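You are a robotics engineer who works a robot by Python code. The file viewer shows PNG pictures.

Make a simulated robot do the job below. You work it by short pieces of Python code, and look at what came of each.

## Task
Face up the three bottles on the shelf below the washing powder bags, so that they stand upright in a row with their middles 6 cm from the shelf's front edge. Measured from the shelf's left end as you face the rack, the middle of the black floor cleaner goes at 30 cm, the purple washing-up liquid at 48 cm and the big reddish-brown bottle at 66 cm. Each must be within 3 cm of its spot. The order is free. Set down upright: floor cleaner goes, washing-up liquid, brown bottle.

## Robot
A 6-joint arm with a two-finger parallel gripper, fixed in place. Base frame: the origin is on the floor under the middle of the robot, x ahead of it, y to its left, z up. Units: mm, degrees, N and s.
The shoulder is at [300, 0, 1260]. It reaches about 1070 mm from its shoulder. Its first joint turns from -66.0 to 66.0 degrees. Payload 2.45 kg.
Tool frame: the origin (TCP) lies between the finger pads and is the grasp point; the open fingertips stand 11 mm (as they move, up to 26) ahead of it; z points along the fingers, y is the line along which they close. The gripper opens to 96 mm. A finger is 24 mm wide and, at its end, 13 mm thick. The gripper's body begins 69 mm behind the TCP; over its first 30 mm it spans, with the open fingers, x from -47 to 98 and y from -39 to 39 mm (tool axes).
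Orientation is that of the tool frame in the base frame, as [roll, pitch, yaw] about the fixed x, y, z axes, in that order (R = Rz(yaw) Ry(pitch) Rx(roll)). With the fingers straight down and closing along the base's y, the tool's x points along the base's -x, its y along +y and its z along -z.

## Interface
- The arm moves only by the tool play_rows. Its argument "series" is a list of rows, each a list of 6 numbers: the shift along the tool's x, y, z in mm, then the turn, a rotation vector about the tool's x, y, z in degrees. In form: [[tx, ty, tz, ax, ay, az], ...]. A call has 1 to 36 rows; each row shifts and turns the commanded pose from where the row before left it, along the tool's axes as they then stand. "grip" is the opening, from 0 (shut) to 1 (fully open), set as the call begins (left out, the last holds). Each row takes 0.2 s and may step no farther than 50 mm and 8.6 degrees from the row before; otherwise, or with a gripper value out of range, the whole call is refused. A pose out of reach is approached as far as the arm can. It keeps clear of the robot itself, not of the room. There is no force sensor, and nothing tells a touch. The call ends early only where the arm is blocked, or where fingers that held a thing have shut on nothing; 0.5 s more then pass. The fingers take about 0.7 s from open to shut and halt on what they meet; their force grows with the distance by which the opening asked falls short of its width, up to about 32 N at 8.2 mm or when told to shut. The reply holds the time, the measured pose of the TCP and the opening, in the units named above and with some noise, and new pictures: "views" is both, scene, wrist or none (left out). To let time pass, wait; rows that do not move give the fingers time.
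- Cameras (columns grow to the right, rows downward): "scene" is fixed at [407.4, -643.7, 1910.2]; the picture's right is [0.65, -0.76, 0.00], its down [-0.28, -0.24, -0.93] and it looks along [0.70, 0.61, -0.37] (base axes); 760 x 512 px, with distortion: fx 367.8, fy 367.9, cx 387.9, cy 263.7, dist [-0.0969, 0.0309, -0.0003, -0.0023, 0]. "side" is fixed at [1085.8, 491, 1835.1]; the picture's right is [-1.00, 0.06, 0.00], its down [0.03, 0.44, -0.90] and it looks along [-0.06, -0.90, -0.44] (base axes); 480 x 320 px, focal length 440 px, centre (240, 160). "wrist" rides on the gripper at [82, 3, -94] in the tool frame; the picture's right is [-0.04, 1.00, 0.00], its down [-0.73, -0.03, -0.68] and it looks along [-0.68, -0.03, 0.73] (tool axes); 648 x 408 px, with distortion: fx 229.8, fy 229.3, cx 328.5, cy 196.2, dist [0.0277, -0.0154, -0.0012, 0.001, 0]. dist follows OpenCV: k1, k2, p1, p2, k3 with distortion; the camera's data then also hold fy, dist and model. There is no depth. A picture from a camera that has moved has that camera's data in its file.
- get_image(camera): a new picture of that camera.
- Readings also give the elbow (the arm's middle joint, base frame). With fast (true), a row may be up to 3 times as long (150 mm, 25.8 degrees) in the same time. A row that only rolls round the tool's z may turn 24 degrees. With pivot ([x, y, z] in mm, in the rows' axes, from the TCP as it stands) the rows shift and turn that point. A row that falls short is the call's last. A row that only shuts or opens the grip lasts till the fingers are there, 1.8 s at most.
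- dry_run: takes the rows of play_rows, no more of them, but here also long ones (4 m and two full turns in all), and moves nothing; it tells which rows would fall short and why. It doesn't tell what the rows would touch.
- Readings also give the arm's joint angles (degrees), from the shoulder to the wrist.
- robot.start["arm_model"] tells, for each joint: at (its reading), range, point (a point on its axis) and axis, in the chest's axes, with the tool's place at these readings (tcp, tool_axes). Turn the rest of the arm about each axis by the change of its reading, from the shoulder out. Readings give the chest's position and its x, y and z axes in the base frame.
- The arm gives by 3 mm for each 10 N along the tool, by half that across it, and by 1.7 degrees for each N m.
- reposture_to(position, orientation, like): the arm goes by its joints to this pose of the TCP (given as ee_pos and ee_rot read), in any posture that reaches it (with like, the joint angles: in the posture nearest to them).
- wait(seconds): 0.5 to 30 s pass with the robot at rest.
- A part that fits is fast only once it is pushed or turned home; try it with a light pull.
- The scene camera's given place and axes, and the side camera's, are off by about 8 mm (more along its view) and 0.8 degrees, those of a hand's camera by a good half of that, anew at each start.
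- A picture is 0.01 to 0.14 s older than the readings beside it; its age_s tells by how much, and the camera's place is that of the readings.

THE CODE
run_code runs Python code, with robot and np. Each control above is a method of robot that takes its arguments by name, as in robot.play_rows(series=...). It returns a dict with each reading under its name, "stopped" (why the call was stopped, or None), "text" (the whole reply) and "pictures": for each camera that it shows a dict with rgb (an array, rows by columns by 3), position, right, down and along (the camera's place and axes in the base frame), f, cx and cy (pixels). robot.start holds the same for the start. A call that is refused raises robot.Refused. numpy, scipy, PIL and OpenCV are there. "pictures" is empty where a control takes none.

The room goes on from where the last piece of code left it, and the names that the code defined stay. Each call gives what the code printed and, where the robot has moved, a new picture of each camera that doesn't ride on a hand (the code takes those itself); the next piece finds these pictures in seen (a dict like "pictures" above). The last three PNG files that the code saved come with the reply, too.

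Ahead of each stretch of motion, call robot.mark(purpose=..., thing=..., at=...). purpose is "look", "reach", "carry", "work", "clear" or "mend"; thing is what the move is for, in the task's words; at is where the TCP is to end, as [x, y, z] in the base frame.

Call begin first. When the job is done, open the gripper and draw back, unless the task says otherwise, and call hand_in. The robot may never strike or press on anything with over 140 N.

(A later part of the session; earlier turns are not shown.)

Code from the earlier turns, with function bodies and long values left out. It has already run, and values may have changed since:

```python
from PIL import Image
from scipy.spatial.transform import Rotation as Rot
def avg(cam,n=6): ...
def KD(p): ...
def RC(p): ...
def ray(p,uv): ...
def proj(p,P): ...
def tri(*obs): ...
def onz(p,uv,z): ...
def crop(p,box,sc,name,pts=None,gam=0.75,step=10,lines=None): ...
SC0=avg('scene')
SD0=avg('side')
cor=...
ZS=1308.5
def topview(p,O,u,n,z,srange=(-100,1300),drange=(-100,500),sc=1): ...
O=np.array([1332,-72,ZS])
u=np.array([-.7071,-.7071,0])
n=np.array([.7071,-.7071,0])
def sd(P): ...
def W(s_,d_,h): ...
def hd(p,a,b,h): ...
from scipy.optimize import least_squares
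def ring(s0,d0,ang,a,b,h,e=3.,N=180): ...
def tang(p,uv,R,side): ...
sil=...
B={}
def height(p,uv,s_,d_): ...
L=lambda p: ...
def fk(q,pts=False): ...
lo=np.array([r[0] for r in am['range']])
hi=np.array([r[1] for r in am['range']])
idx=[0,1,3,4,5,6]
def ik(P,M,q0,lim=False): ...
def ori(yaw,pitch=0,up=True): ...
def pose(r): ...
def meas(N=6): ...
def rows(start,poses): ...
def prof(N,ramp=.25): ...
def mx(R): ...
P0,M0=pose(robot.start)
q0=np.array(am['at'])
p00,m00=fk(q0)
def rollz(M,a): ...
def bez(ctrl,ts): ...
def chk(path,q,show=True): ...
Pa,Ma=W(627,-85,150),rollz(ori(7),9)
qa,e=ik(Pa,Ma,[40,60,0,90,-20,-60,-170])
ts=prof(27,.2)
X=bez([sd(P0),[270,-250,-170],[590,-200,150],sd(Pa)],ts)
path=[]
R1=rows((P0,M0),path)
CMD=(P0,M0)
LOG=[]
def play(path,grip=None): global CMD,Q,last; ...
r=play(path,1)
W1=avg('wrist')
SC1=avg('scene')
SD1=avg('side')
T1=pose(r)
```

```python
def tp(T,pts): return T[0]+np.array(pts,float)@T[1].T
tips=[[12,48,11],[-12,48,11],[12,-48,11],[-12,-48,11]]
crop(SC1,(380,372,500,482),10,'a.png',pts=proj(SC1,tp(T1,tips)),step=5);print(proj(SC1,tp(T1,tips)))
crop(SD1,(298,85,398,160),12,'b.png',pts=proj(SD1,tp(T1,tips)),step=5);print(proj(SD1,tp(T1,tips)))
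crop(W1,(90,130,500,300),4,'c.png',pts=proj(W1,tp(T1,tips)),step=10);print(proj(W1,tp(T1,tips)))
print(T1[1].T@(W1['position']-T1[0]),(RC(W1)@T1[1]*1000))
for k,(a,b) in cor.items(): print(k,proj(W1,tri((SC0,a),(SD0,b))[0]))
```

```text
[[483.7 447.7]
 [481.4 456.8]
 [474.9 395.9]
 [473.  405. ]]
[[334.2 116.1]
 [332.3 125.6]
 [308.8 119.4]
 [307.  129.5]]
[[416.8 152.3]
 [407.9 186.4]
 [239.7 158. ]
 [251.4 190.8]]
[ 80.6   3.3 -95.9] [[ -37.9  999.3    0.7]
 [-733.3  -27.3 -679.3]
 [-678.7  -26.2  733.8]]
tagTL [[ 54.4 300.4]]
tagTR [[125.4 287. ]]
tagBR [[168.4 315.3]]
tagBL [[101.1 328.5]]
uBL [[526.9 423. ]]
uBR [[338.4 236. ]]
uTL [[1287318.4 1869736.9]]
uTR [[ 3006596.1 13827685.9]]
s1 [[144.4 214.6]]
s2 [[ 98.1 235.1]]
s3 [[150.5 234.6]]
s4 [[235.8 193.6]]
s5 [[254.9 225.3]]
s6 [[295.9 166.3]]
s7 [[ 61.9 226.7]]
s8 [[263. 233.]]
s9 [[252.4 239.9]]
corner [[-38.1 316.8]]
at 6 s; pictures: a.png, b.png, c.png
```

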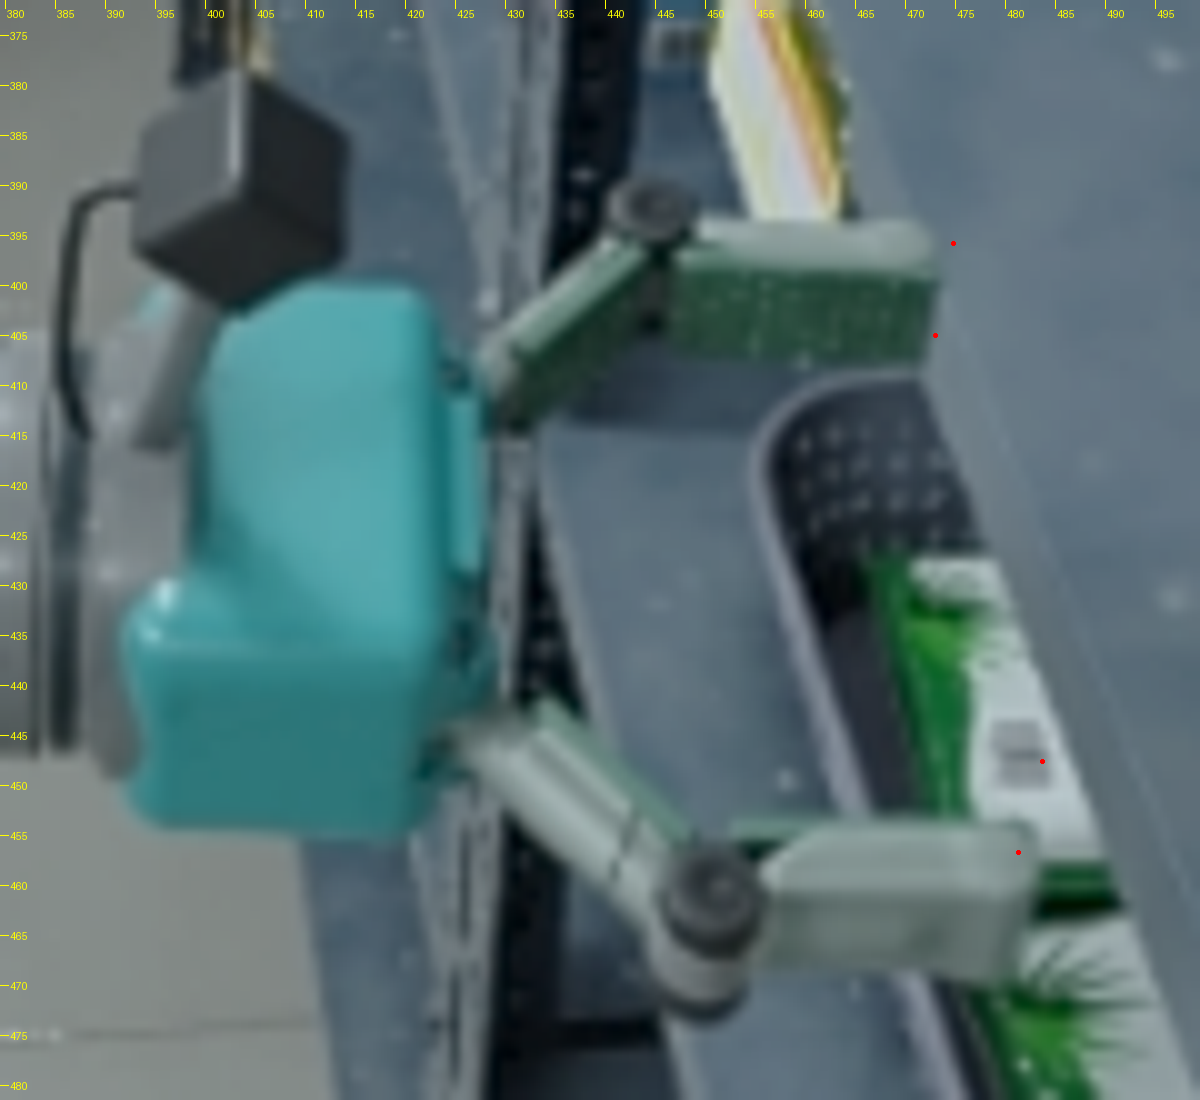

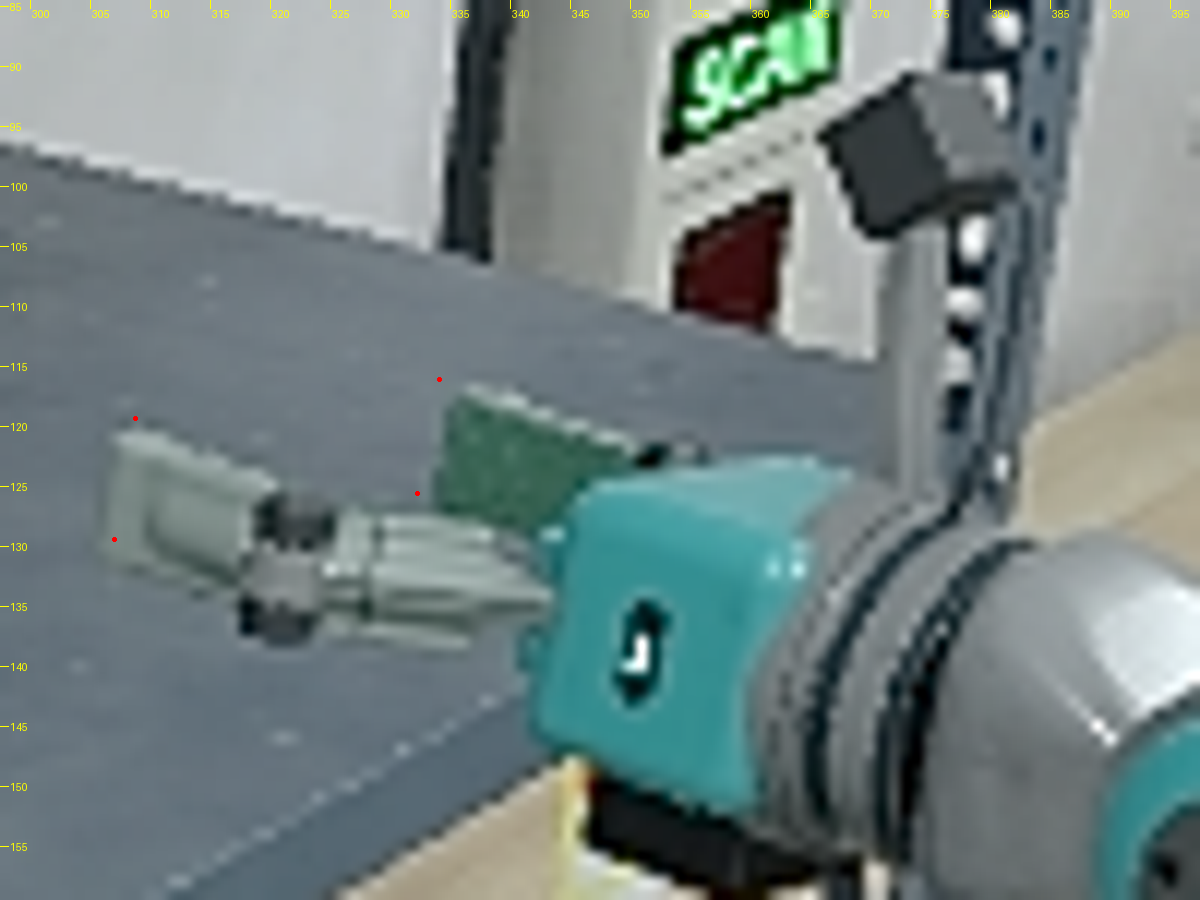

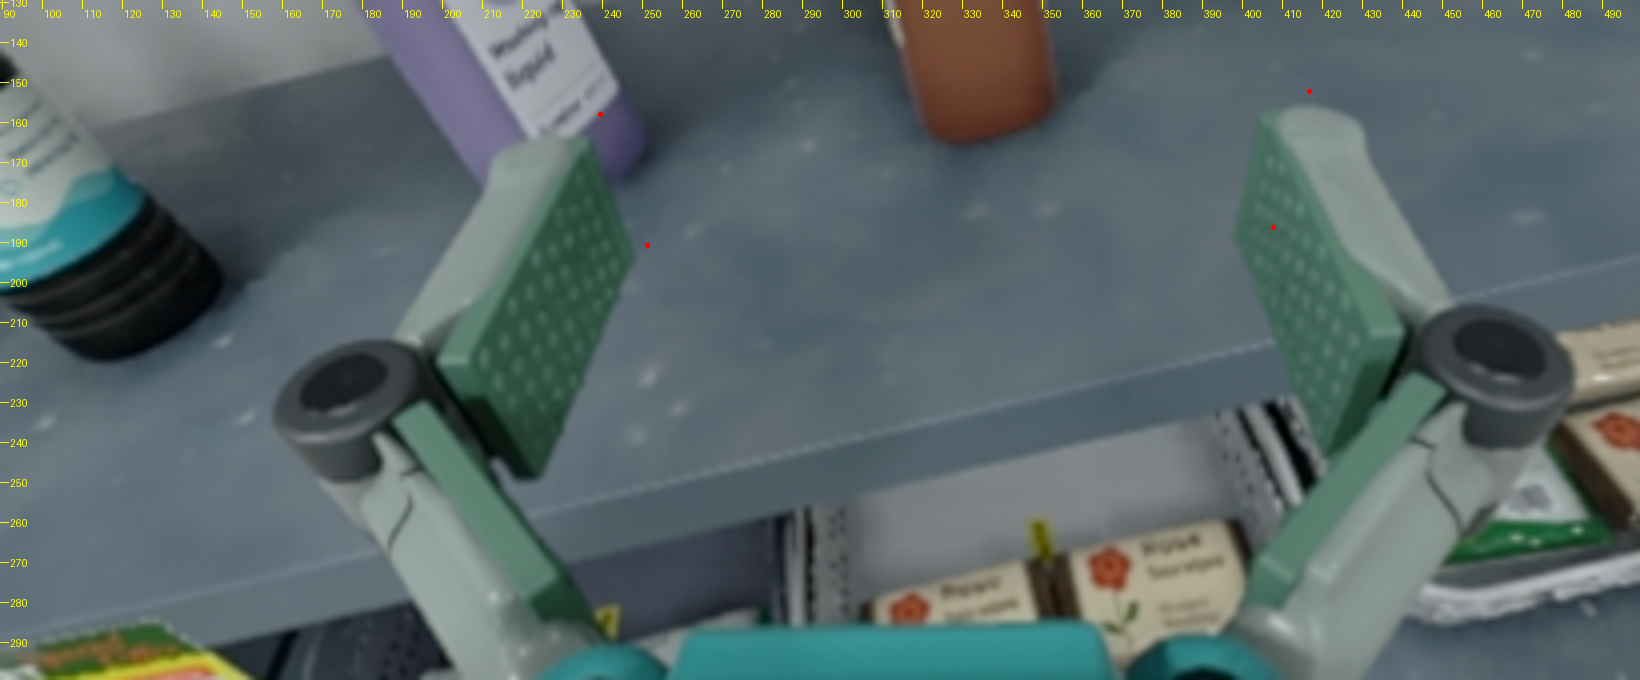

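```python
def corr(p,x):
    q=dict(p);R=RC(p);q['position']=np.array(p['position'])+R.T@x[:3];R2=Rot.from_rotvec(x[3:],degrees=True).as_matrix()@R
    q['right'],q['down'],q['along']=R2;return q
spk={'s1':(145.3,214.5),'s2':(100.7,235),'s3':(151,233.7),'s5':(251.7,223.3),'s6':(291.5,165.7),'s8':(259.3,231.3),'s9':(248.7,238.3)}
PT=[]
for k in ['s1','s2','s3','s4','s5','s6','s7','s8','s9']:
    o=[(0,SC0,cor[k][0]),(1,SD0,cor[k][1])]+([(2,W1,spk[k])] if k in spk else []);PT.append((k,True,o,.5))
PT+=[('tagBR',False,[(0,SC0,(460,408)),(1,SD0,(213.5,254)),(2,W1,(169.5,313.5))],1.),('tagBL',False,[(0,SC0,(450.3,380)),(1,SD0,(175.7,277.2)),(2,W1,(102.5,326))],1.)]
for k in ['uBL','uBR','uTL','uTR']: PT.append((k,False,[(0,SC0,cor[k][0]),(1,SD0,cor[k][1])],.8))
PT+=[('t2BL',False,[(1,SD0,(343.5,165.3)),(2,W1,(536.5,225))],1.),('t2BR',False,[(1,SD0,(360,154.5)),(2,W1,(606.5,209))],1.)]
FX=[(0,SC1,tp(T1,[10.5,-48,11]),(473.2,400),.7),(0,SC1,tp(T1,[-10.5,-48,11]),(471.7,407.7),.7),(0,SC1,tp(T1,[10.5,48,11]),(482.3,453.3),.9),
(1,SD1,tp(T1,[10.5,48,11]),(335,118),.6),(1,SD1,tp(T1,[-10.5,48,11]),(333.5,126.5),.6),(1,SD1,tp(T1,[12,-57,11]),(307,120.5),.9),(1,SD1,tp(T1,[-12,-57,11]),(305.6,130.7),.9),
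(2,W1,tp(T1,[10.8,-48,11]),(235.5,164.3),1.5),(2,W1,tp(T1,[-10.8,-48,11]),(248,193.5),1.5),(2,W1,tp(T1,[10.8,48,11]),(405.3,158),1.5),(2,W1,tp(T1,[-10.8,48,11]),(398,188.5),1.5),
(0,SC0,tp((P0,M0),[10.5,48,11]),(333.5,438.5),1.),(0,SC0,tp((P0,M0),[12,-57,11]),(355,455.3),1.)]
def BA():
    X0=[tri(*[(p,uv) for _,p,uv in o])[0] for _,_,o,_ in PT]
    def res(x):
        c=x[:18].reshape(3,6);z=x[18];X=x[19:].reshape(-1,3);r=[]
        r+=list((c/np.array([[6,6,14,.6,.6,.6]]*2+[[3.5,3.5,7,.4,.4,.4]])).ravel())
        for (k,pl,o,sg),P in zip(PT,X):
            for i,p,uv in o: r+=list((proj(corr(p,c[i]),P)[0]-uv)/sg)
            if pl: r.append((P[2]-z)/.3)
        for i,p,P,uv,sg in FX: r+=list((proj(corr(p,c[i]),P)[0]-uv)/sg)
        return np.array(r)
    f=least_squares(res,np.r_[np.zeros(18),ZS,np.ravel(X0)],loss='soft_l1')
    print(np.round(f.x[:18].reshape(3,6),2).tolist(),f.x[18],'rms',np.sqrt(np.mean(f.fun**2)),abs(f.fun).max())
    for (k,*_),P in zip(PT,f.x[19:].reshape(-1,3)): print(k,sd(P))
    print(f.fun[-2*len(FX):])
    return f.x[:18].reshape(3,6),f.x[18]
C,Z=BA()
sc,sdc,w1=corr(SC0,C[0]),corr(SD0,C[1]),corr(W1,C[2])
for nm,p,pts in [('side',sdc,[(87.7,287.5),(116,271),(258,189.5),(300,166),(343,141),(380,119.5),(288,94),(67.5,176),(210,123),(64.5,300.5),(57.5,304.5)]),('scene',sc,[(475,416),(505,484),(518,511),(450,311.5),(510,309)]),('w',w1,[(140,276),(260,249.7),(400,217),(490,196)])]:
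    for q in pts: print(nm,q,sd(onz(p,q,Z)))
Image.fromarray(np.vstack([topview(p,O,u,n,Z,drange=(-50,420)) for p in (sdc,sc,w1)])).save('a.png')
crop(W1,(0,0,380,230),4,'b.png')
```

```text
[[3.35, -4.96, 11.62, 0.32, -0.09, 0.15], [2.05, 1.15, -0.2, -0.11, 0.19, 0.53], [4.48, -2.01, -6.2, 0.21, 0.11, -0.24]] 1310.6909112461633 rms 0.34748271980823553 1.2788650249016504
s1 [300.9 135.6   2.2]
s2 [233.9 109.1   2.2]
s3 [336.6  82.1   2.2]
s4 [461.4 136.3   2.2]
s5 [505.2  52.5   2.2]
s6 [566.7 177.1   2.1]
s7 [132.5 155.6   2.2]
s8 [518.6  33.9   2.2]
s9 [504.5  25.7   2.2]
tagBR [332.1  -2.2 -96.5]
tagBL [221.4  -2.2 -91.9]
uBL [529.   -4.2 331.1]
uBR [635.5   0.3 333.7]
uTL [529.3   3.4 409.6]
uTR [631.4   2.1 412.9]
t2BL [911.1   3.2 -88.5]
t2BR [1007.    -0.1  -83.2]
[ 0.  -0.2 -0.2  0.2 -0.4 -0.   0.2 -0.1 -0.2 -0.4  0.2  0.2 -0.3  0.1
  1.   0.2 -0.2 -0.8 -0.5  0.4  0.1 -0.7 -0.4  0.1 -1.   0. ]
side (87.7, 287.5) [36.1  1.1  2.2]
side (116, 271) [92.7  1.7  2.2]
side (258, 189.5) [489.5   2.1   2.2]
side (300, 166) [661.4   0.2   2.2]
side (343, 141) [887.    1.3   2.2]
side (380, 119.5) [1134.2    2.5    2.2]
side (288, 94) [1152.5  399.8    2.2]
side (67.5, 176) [217.4 399.4   2.2]
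side (210, 123) [720.7 399.6   2.2]
side (64.5, 300.5) [-5.6  1.8  2.2]
side (57.5, 304.5) [-17.7   1.8   2.2]
scene (475, 416) [458.5  -8.2   2.2]
scene (505, 484) [625.6  -0.9   2.2]
scene (518, 511) [676.9   3.2   2.2]
scene (450, 311.5) [-3.9 42.7  2.2]
scene (510, 309) [ -3.6 251.2   2.2]
w (140, 276) [357.6   4.5   2.2]
w (260, 249.7) [522.9   1.9   2.2]
w (400, 217) [707.    2.5   2.2]
w (490, 196) [819.    3.1   2.2]
at 6 s; pictures: a.png, b.png
```

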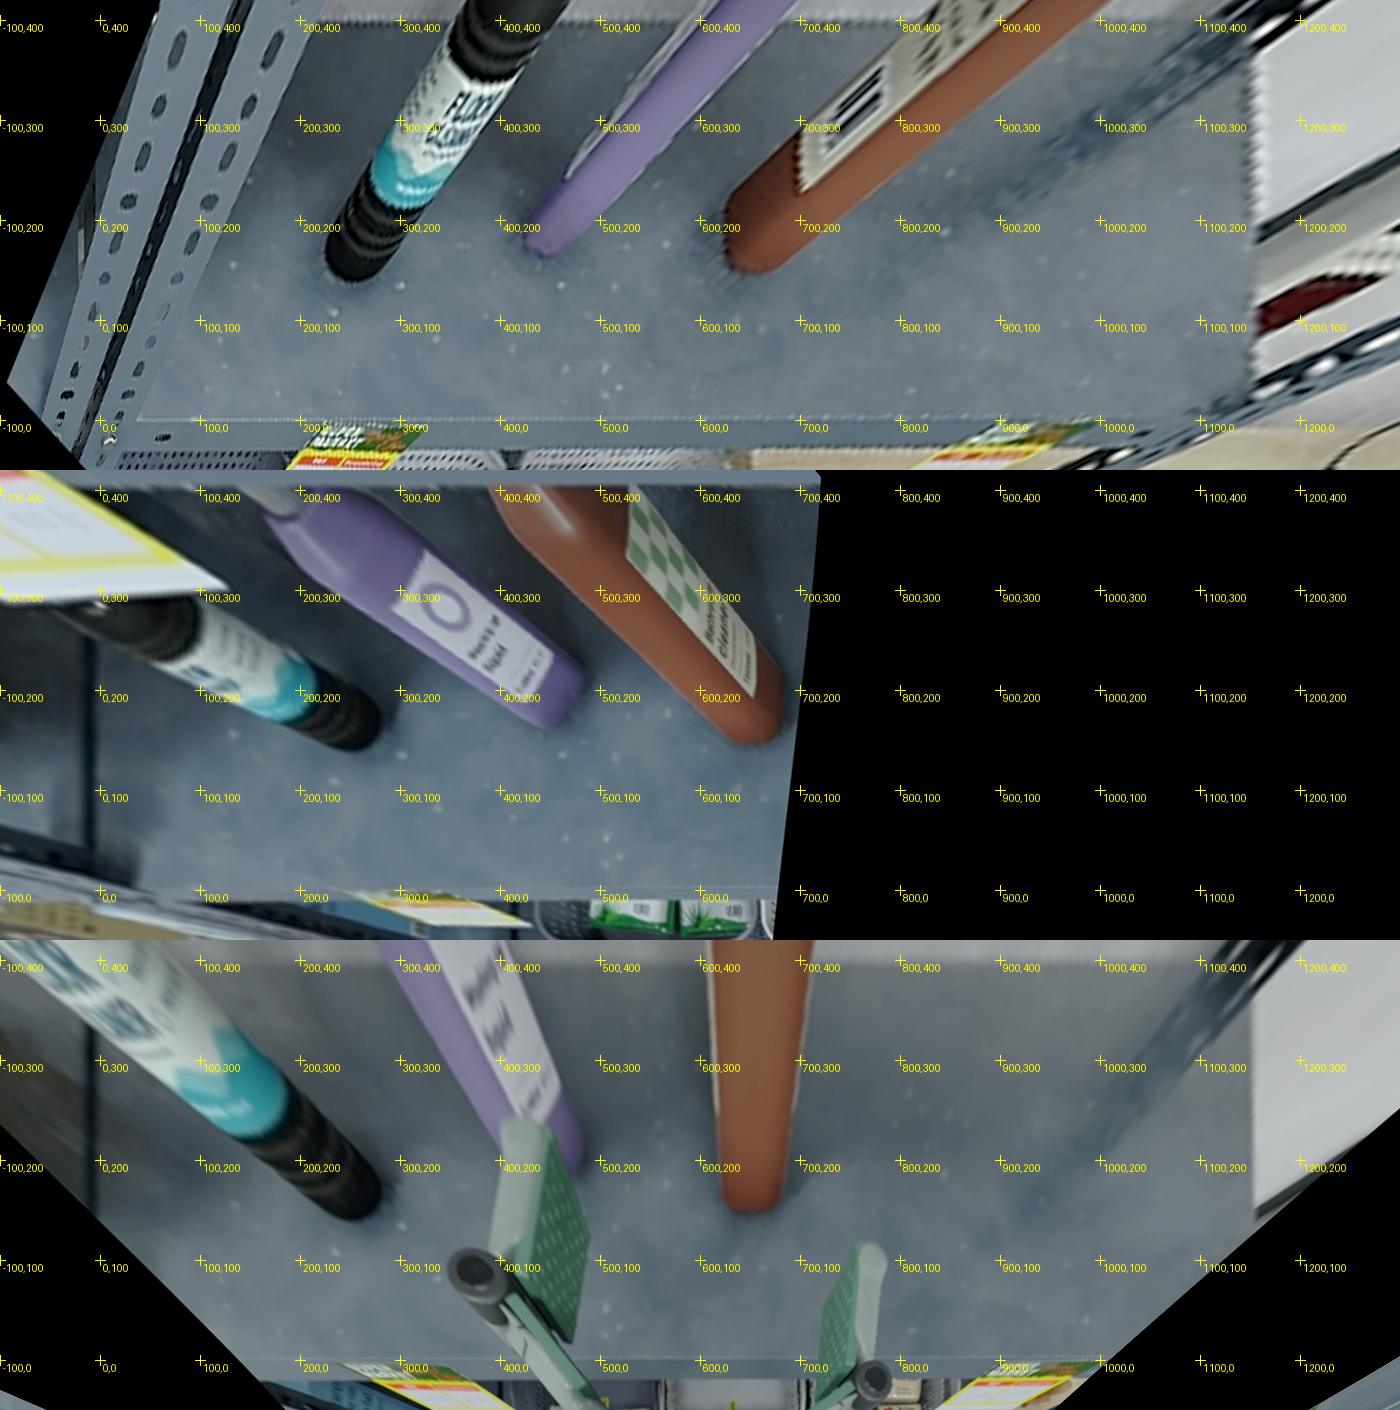

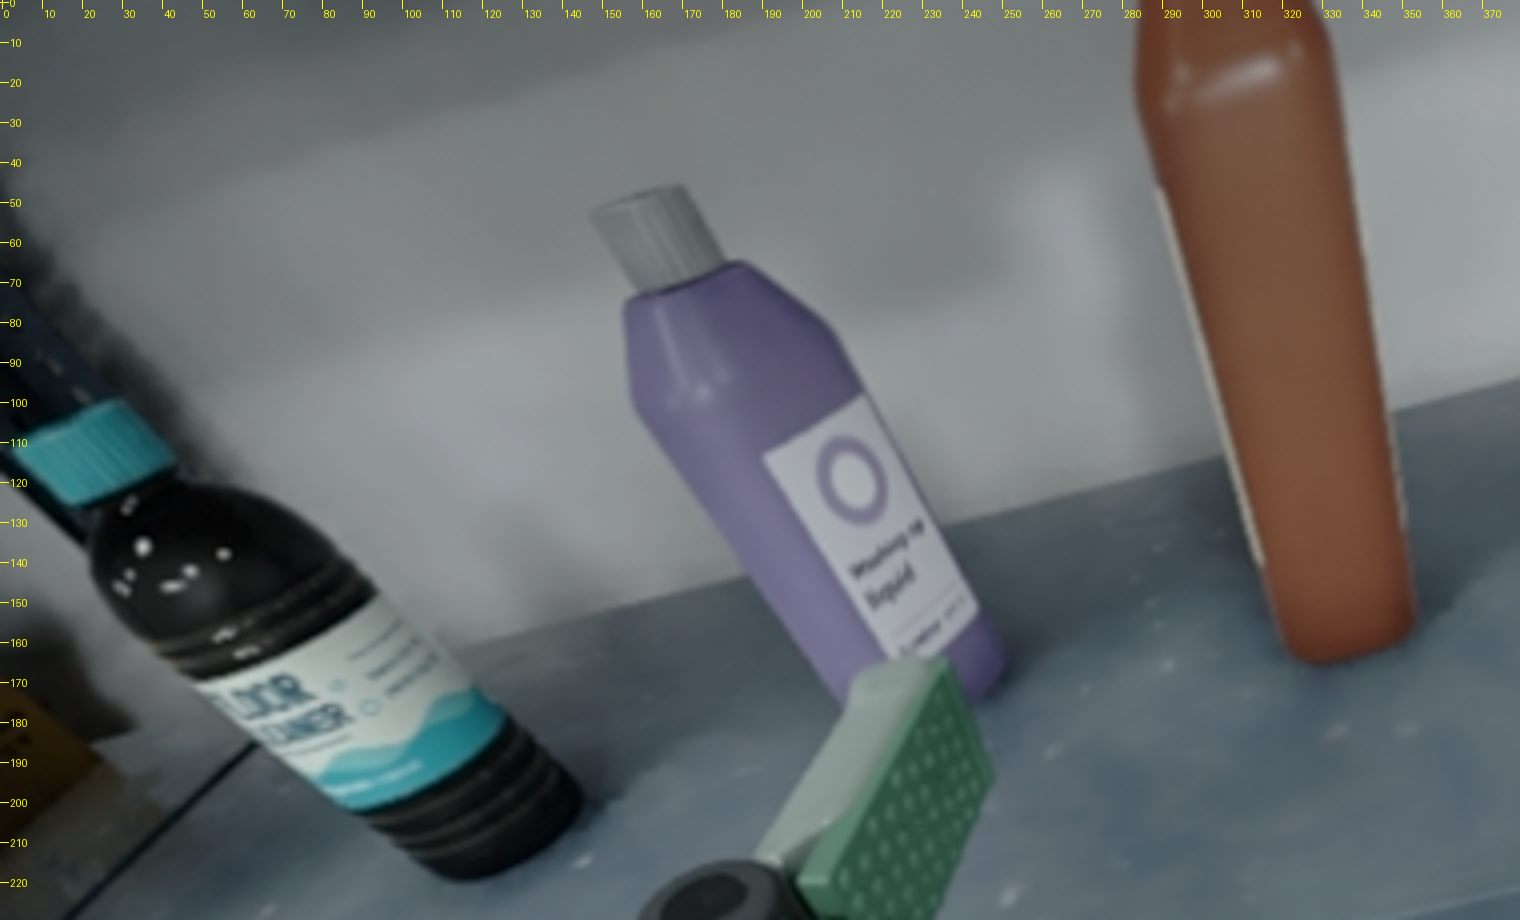

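```python
O=O-4*u+1*n;ZS=Z;O[2]=Z
ws={'purple':[(w1,'L',[(162,106),(186,142.5),(208,174)]),(w1,'R',[(210,87),(230,123.5),(248,158)])],
'brown':[(w1,'L',[(285,32),(301,93),(318,155)]),(w1,'R',[(335,25),(344.5,87),(353,148)])],
'black':[(w1,'L',[(48,170.5),(68,186.5),(85,200)]),(w1,'R',[(94,148),(110,163),(126,178.5)])]}
for k,v in sil.items():
    ob=[(sc if p is SC0 else sdc,a,b) for p,a,b in v['o']]+ws[k]
    def res(x):
        R=ring(*x,0,v['e']);r=[tang(p,q,R,sde) for p,sde,qs in ob for q in qs]
        r+=[(x[2]-v['ang'])*.5,(x[3]-x[4])*(5 if k=='black' else 0)]
        return r
    f=least_squares(res,B[k]);B[k]=f.x;print(k,f.x,np.array(f.fun))
print(sd(tri((sdc,(187.5,91)),(w1,(158.5,49)))[0]),sd(tri((sdc,(125.5,120)),(w1,(16,105.5)))[0]))
print(sd(CMD[0]))
def mk(X): return [(W(*x[:3]),rollz(ori(x[3]),x[4])) for x in X]
s_,d_=B['brown'][:2];h=150
cur=np.r_[sd(CMD[0]),7,9]
X=np.array([cur+(np.array([s_,d_+2,h,6,0])-cur)*t for t in prof(10,.3)])
pin=mk(X);q=chk(pin,Q);print(mx(rows(CMD,pin)))
X2=bez([X[-1],[s_,d_+2,h+22,6,0],[s_+2,d_-20,h+16,9,0],[659,80,h+16,12,0],[660,62,h+22,12,0],[660,62,h,12,0]],prof(10,.35))
pc=mk(X2);chk(pc,q)
print(robot.dry_run(series=rows(CMD,pin+pc))['text'])
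```

```text
purple [456.5 196.4  27.7  37.3  24.8] [ 0.5 -0.3 -0.6  0.2 -1.1 -0.6 -1.1  0.3  0.7 -0.1 -0.3 -0.6 -1.6  0.6
  1.2  1.   0.2  0.7 -1.2  0. ]
brown [656.  187.2   1.4  41.6  32.1] [-0.1 -0.2 -0.5 -0.9  0.4  0.2 -0.3 -0.   0.   0.  -0.3 -0.6 -0.4  0.5
  0.7  0.5 -0.2  0.5  0.7  0. ]
black [257.5 165.9   0.1  32.7  32.7] [ 1.2 -1.1 -0.1 -2.1 -0.2  1.   0.6 -0.8 -1.  -0.5 -0.6 -0.7 -0.7  1.8
  1.2  1.1  0.  -0.1]
[456.9 196.9 210. ] [257.9 166.3 198.9]
[631.  -86.  147.8]
[631.8 -76.9 147.9] wr [ 604.9 -296.9  147.9] [  35.8   59.7  113.8  -16.3  -83.7 -169.5] 0.0 
[634.  -52.2 148.1] wr [ 607.5 -272.2  148.1] [  36.5   60.4  109.8  -15.6  -80.6 -169.5] 0.0 
[637.1 -18.4 148.3] wr [ 611.1 -238.4  148.4] [  37.4   61.8  104.2  -14.8  -76.4 -169.7] 0.0 
[640.3  16.6 148.6] wr [ 614.7 -203.5  148.7] [  38.2   63.5   97.9  -14.1  -71.9 -169.9] 0.0 
[643.5  51.6 148.9] wr [ 618.4 -168.6  149. ] [  38.9   65.5   91.2  -13.6  -67.3 -170.2] 0.0 
[646.6  86.6 149.2] wr [ 622.1 -133.6  149.2] [  39.6   67.9   83.9  -13.3  -62.5 -170.4] 0.0 
[649.8 121.6 149.5] wr [625.7 -98.7 149.5] [  40.2   70.8   75.9  -13.2  -57.4 -170.6] 0.0 
[652.9 155.4 149.7] wr [629.3 -64.9 149.8] [  40.7   74.1   67.2  -13.3  -52.1 -170.6] 0.0 
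[655.1 180.2 149.9] wr [631.9 -40.2 150. ] [  41.    77.    59.9  -13.6  -47.7 -170.5] 0.0 
[656.  189.2 150. ] wr [632.8 -31.2 150. ] [  41.1   78.2   56.9  -13.8  -46.  -170.3] 0.0 
(10, np.float64(35.1), np.float64(1.2))
[656.  188.8 154.2] wr [632.6 -31.6 154.3] [  41.1   78.6   56.7  -13.8  -46.2 -170.3] 0.0 
[656.4 180.8 162.4] wr [630.3 -39.3 162.5] [  40.9   78.6   58.4  -14.7  -48.  -170. ] 0.0 
[657.1 163.8 165.6] wr [626.6 -55.7 165.7] [  40.5   76.9   63.2  -16.   -51.2 -169.8] 0.0 
[657.7 144.7 166.6] wr [623.1 -74.2 166.7] [  40.1   75.    68.3  -17.1  -54.6 -169.9] 0.0 
[658.3 125.5 166.9] wr [620.2 -92.9 166.9] [  39.8   73.3   73.1  -18.   -57.7 -170.1] 0.0 
[658.8 106.3 166.7] wr [ 617.7 -111.5  166.7] [  39.4   71.6   77.6  -18.8  -60.6 -170.5] 0.0 
[659.2  87.1 165.8] wr [ 615.6 -130.2  165.8] [  39.1   70.1   81.9  -19.5  -63.3 -171. ] 0.0 
[659.7  70.1 162.6] wr [ 614.2 -146.8  162.7] [  38.8   68.5   85.7  -19.9  -65.6 -171.5] 0.0 
[660.   62.4 154.3] wr [ 613.9 -154.4  154.3] [  38.7   67.1   87.8  -20.1  -66.3 -171.6] 0.0 
[660.  62. 150.] wr [ 613.9 -154.8  150. ] [  38.7   66.6   88.2  -20.1  -66.1 -171.6] 0.0 
every row is in reach
at 6 s; pictures: scene, side
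```

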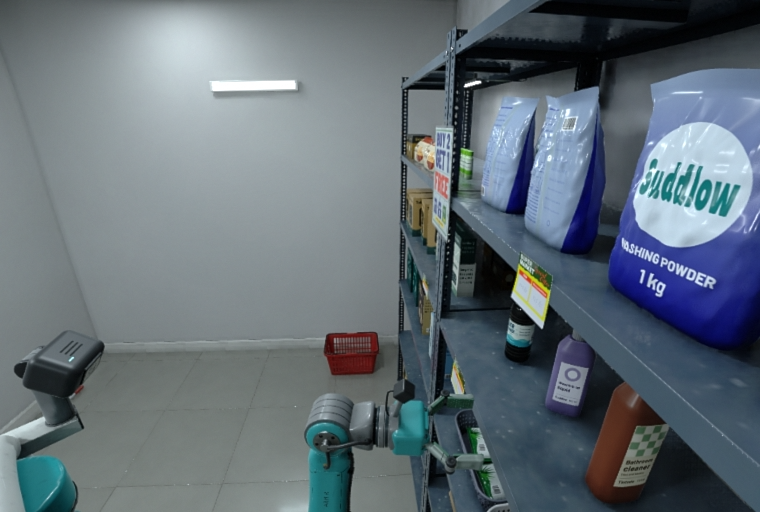

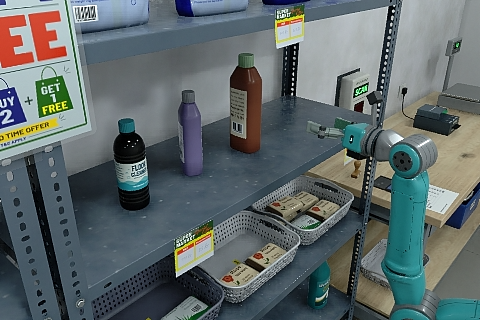

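```python
G=np.array([s_-1,d_,150,6,0])
pin=mk([cur+(G-cur)*t for t in prof(10,.3)])
robot.mark(purpose='reach',thing='big reddish-brown bottle',at=W(*G[:3]).round().tolist())
r=play(pin);cur=G
def look(name='a.png'):
    w=corr(avg('wrist',3),C[2]);a=corr(avg('scene',3),C[0]);b=corr(avg('side',3),C[1])
    crop(w,(0,0,648,408),2,name,step=50);return w,a,b
w,a,b=look();crop(w,(0,0,648,408),2,'a.png',step=50,lines=[proj(w,ring(*B['brown'],h_,3.5)) for h_ in (0,150)])
crop(a,(480,310,720,512),5,'b.png')
```

```text
time_s: 8.9
ee_pos: [1004.1, -666.9, 1459.3]
ee_rot: [-155.1, -89.8, -75.9]
opening: 96.0
joint angles: [41.3, 77.8, 0.0, 58.2, -13.6, -46.9, -170.5]
elbow: [637.6, -295.5, 1205.6]
joints allow a turn about the tool's z of: [340.0, 0.0]
chest position: [302.6, -0.5, 1258.7]
chest axes: [[1.0, 0.0, -0.002], [0.0, 1.0, 0.0008], [0.002, -0.0008, 1.0]]
stopped None sd [656.5 187.8 148.6] err [-0.7 -1.5 -1.4] [-0.  -0.2  0.1]
at 9 s; pictures: scene, side, a.png, b.png
```

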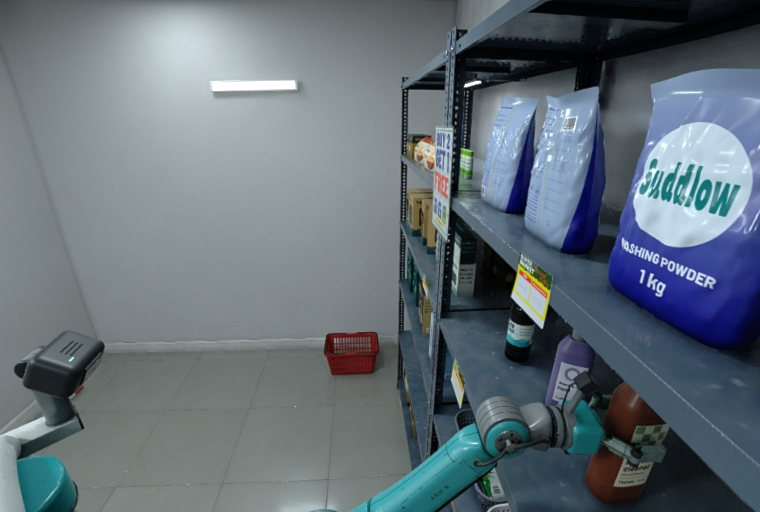

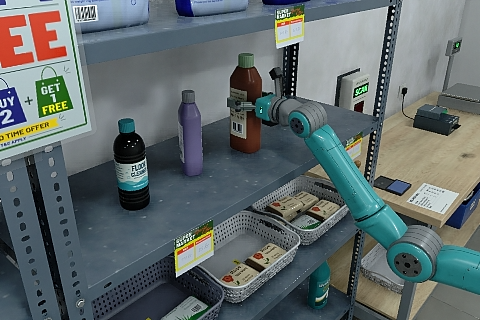

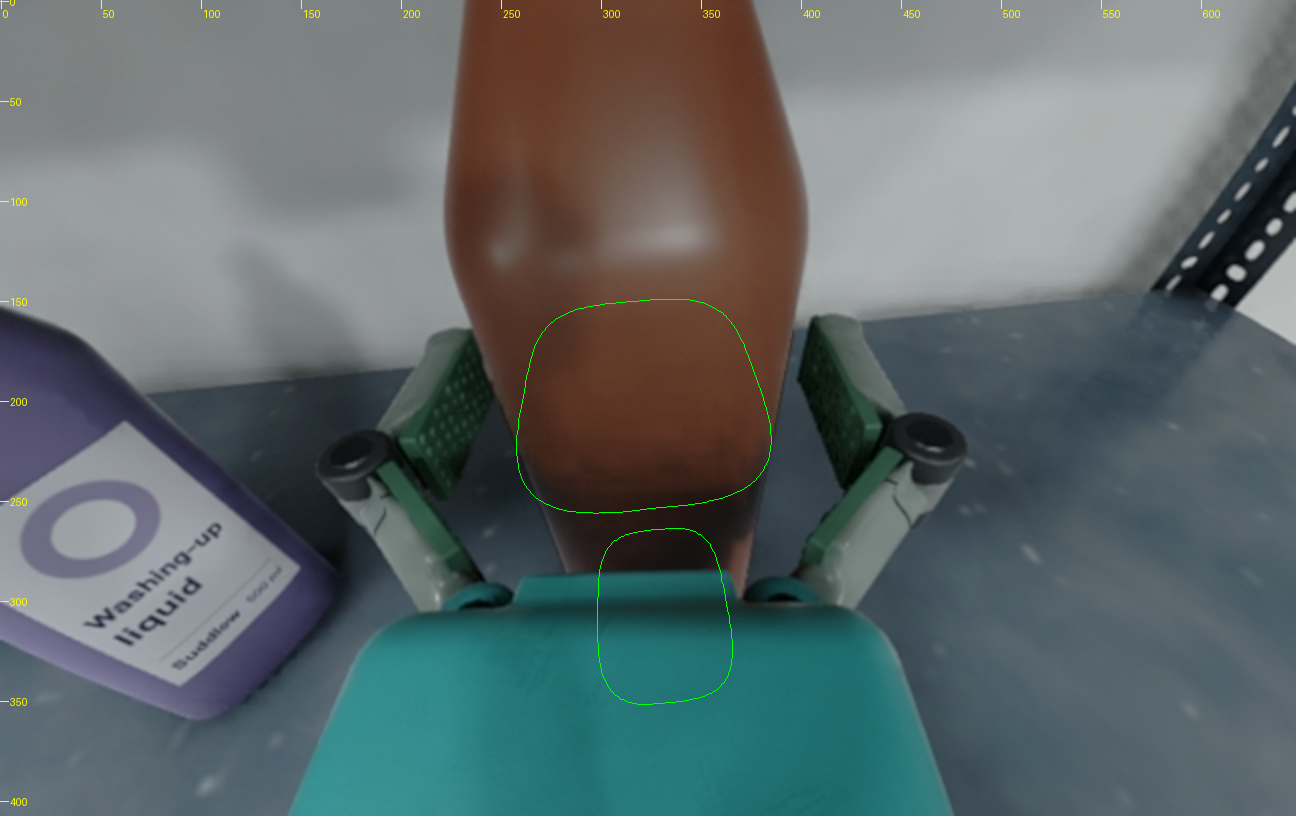

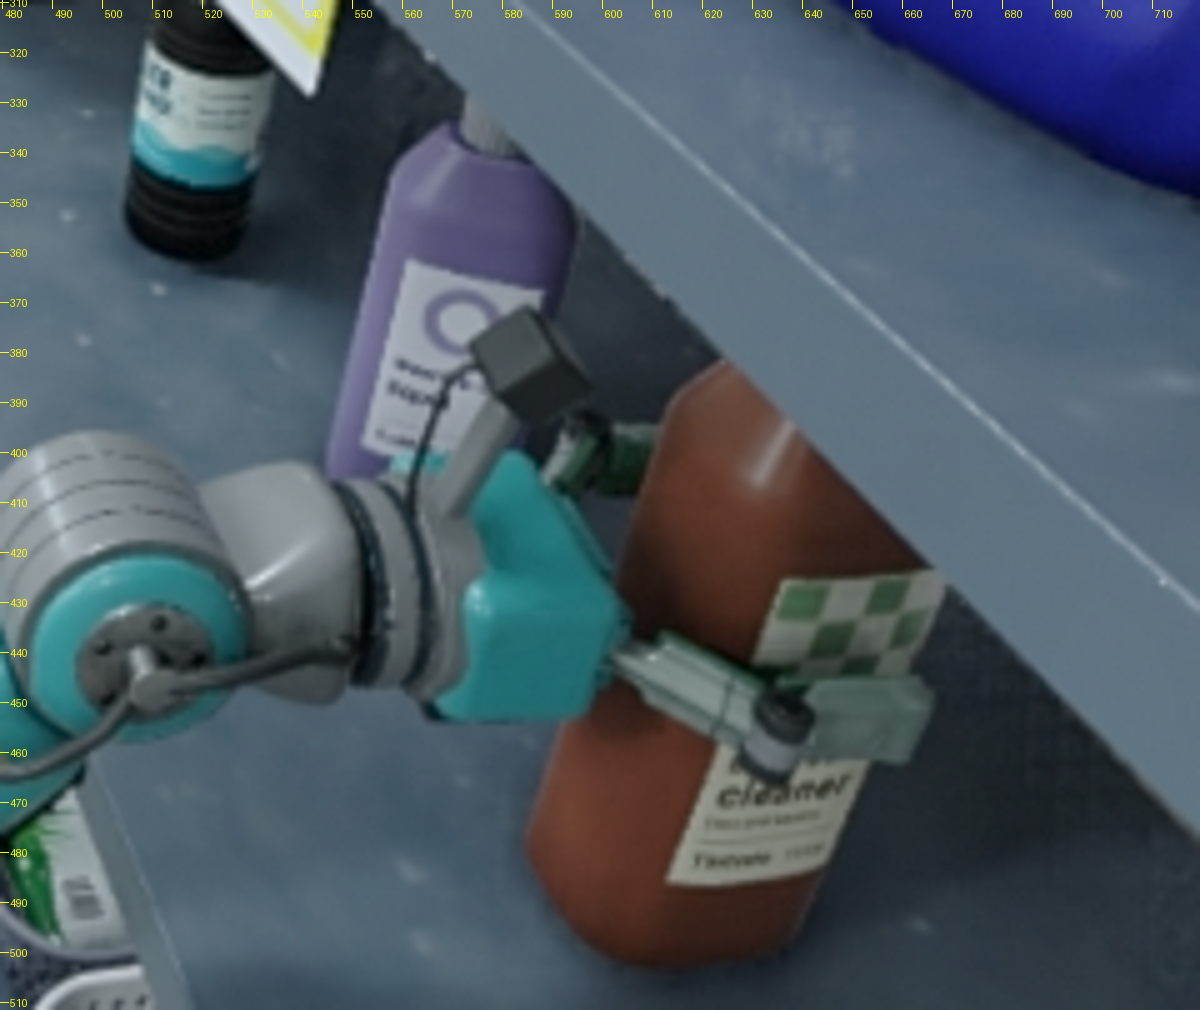

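```python
W2=w
r=play([CMD],0)
w,a,b=look();WG=w;crop(a,(480,310,720,512),5,'b.png')
```

```text
time_s: 10.1
ee_pos: [1004.2, -666.8, 1459.3]
ee_rot: [172.9, -90.0, -43.9]
opening: 64.5
joint angles: [41.3, 77.8, 0.0, 58.3, -13.4, -46.8, -170.7]
elbow: [631.0, -293.4, 1205.0]
joints allow a turn about the tool's z of: [340.0, 0.0]
chest position: [302.7, -0.4, 1258.7]
chest axes: [[1.0, 0.0001, -0.0021], [-0.0001, 1.0, 0.0008], [0.0021, -0.0008, 1.0]]
stopped None sd [656.4 187.8 148.6] err [-0.6 -1.4 -1.4] [ 0. -0.  0.]
at 10 s; pictures: scene, side, a.png, b.png
```

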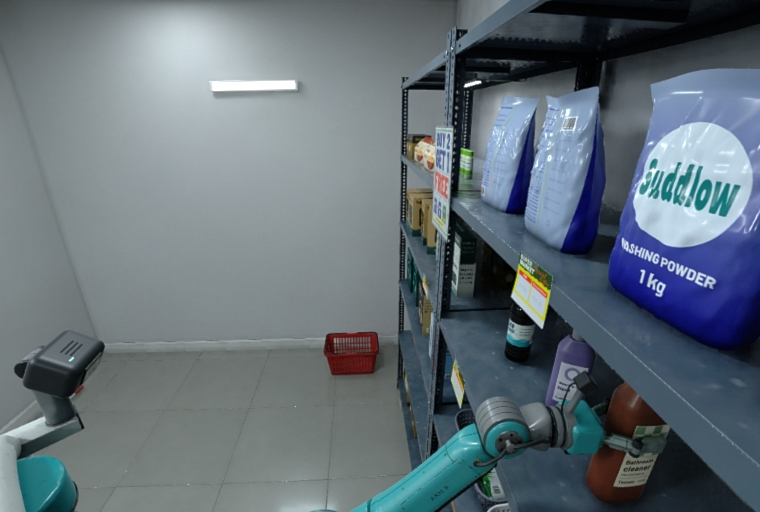

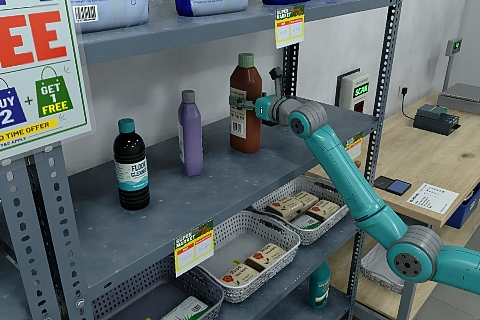

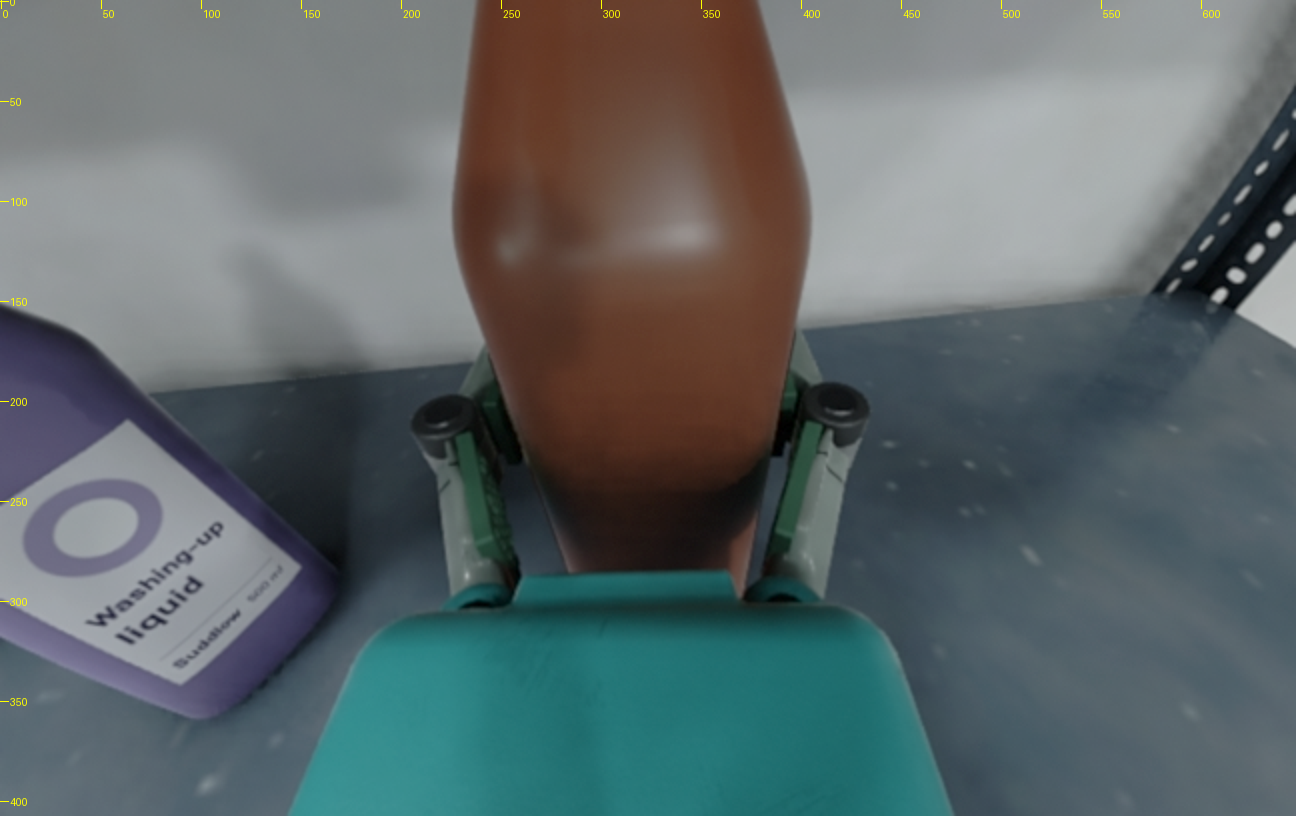

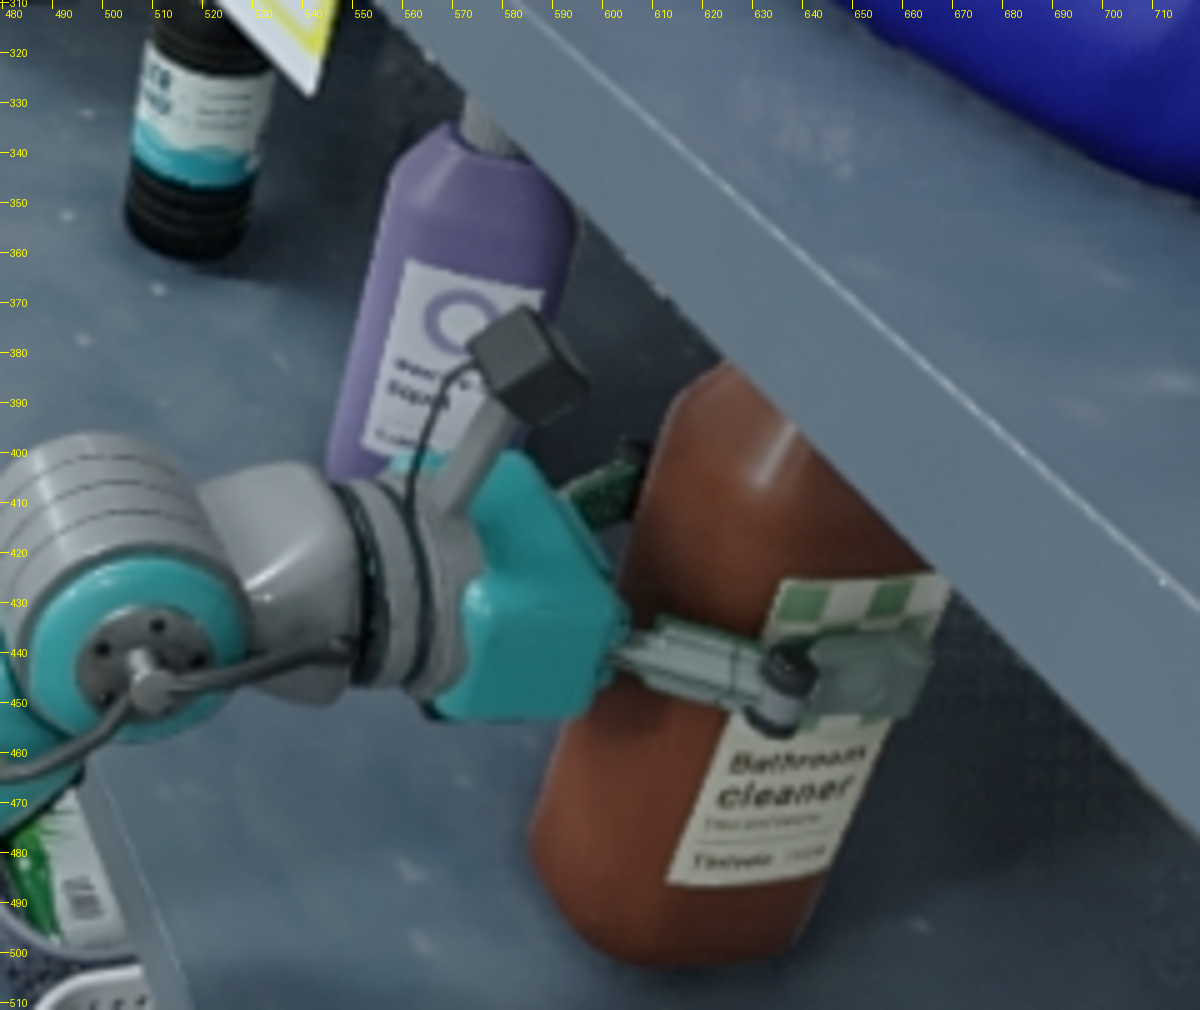

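```python
def carry(G,E,N=11,lift=20):
    G=np.array(G,float);E=np.array(E,float);up=np.array([0,0,1.,0,0])
    return mk(bez([G,G+up*lift*1.35,G+(E-G)*.2+up*lift+[0,0,0,(E[3]-G[3])*.2,0],G+(E-G)*.85+up*lift+[0,0,0,(E[3]-G[3])*.15,0],E+up*lift*1.35,E],prof(N,.4)))
E=np.array([659,60,149.5,12.5,0])
pc=carry(G,E);print(robot.dry_run(series=rows(CMD,pc))['text'])
robot.mark(purpose='carry',thing='big reddish-brown bottle',at=W(*E[:3]).round().tolist())
r=play(pc);cur=E
w,a,b=look()
LL=lambda p,k,s_,d_,ang,hs:[proj(p,ring(s_,d_,ang,*B[k][3:],h_,sil[k]['e'])) for h_ in hs]
crop(a,(440,310,680,512),5,'b.png',lines=LL(a,'brown',660,60,12,(0,200)))
crop(b,(230,40,400,200),7,'c.png',lines=LL(b,'brown',660,60,12,(0,200)),pts=proj(b,W(660,60,266)))
```

```text
every row is in reach
time_s: 13.3
ee_pos: [911.2, -577.5, 1460.7]
ee_rot: [-161.0, -89.9, -76.3]
opening: 64.5
joint angles: [38.7, 66.7, 0.0, 88.9, -20.5, -66.9, -171.6]
elbow: [629.1, -264.8, 1119.5]
joints allow a turn about the tool's z of: [340.0, 0.0]
chest position: [302.9, -0.6, 1258.6]
chest axes: [[1.0, 0.0, -0.0022], [0.0, 1.0, 0.0009], [0.0022, -0.0009, 1.0]]
stopped None sd [659.   58.9 150. ] err [-0.8  0.8  0.5] [ 0.2 -0.1  0. ]
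at 13 s; pictures: scene, side, a.png, b.png, c.png
```

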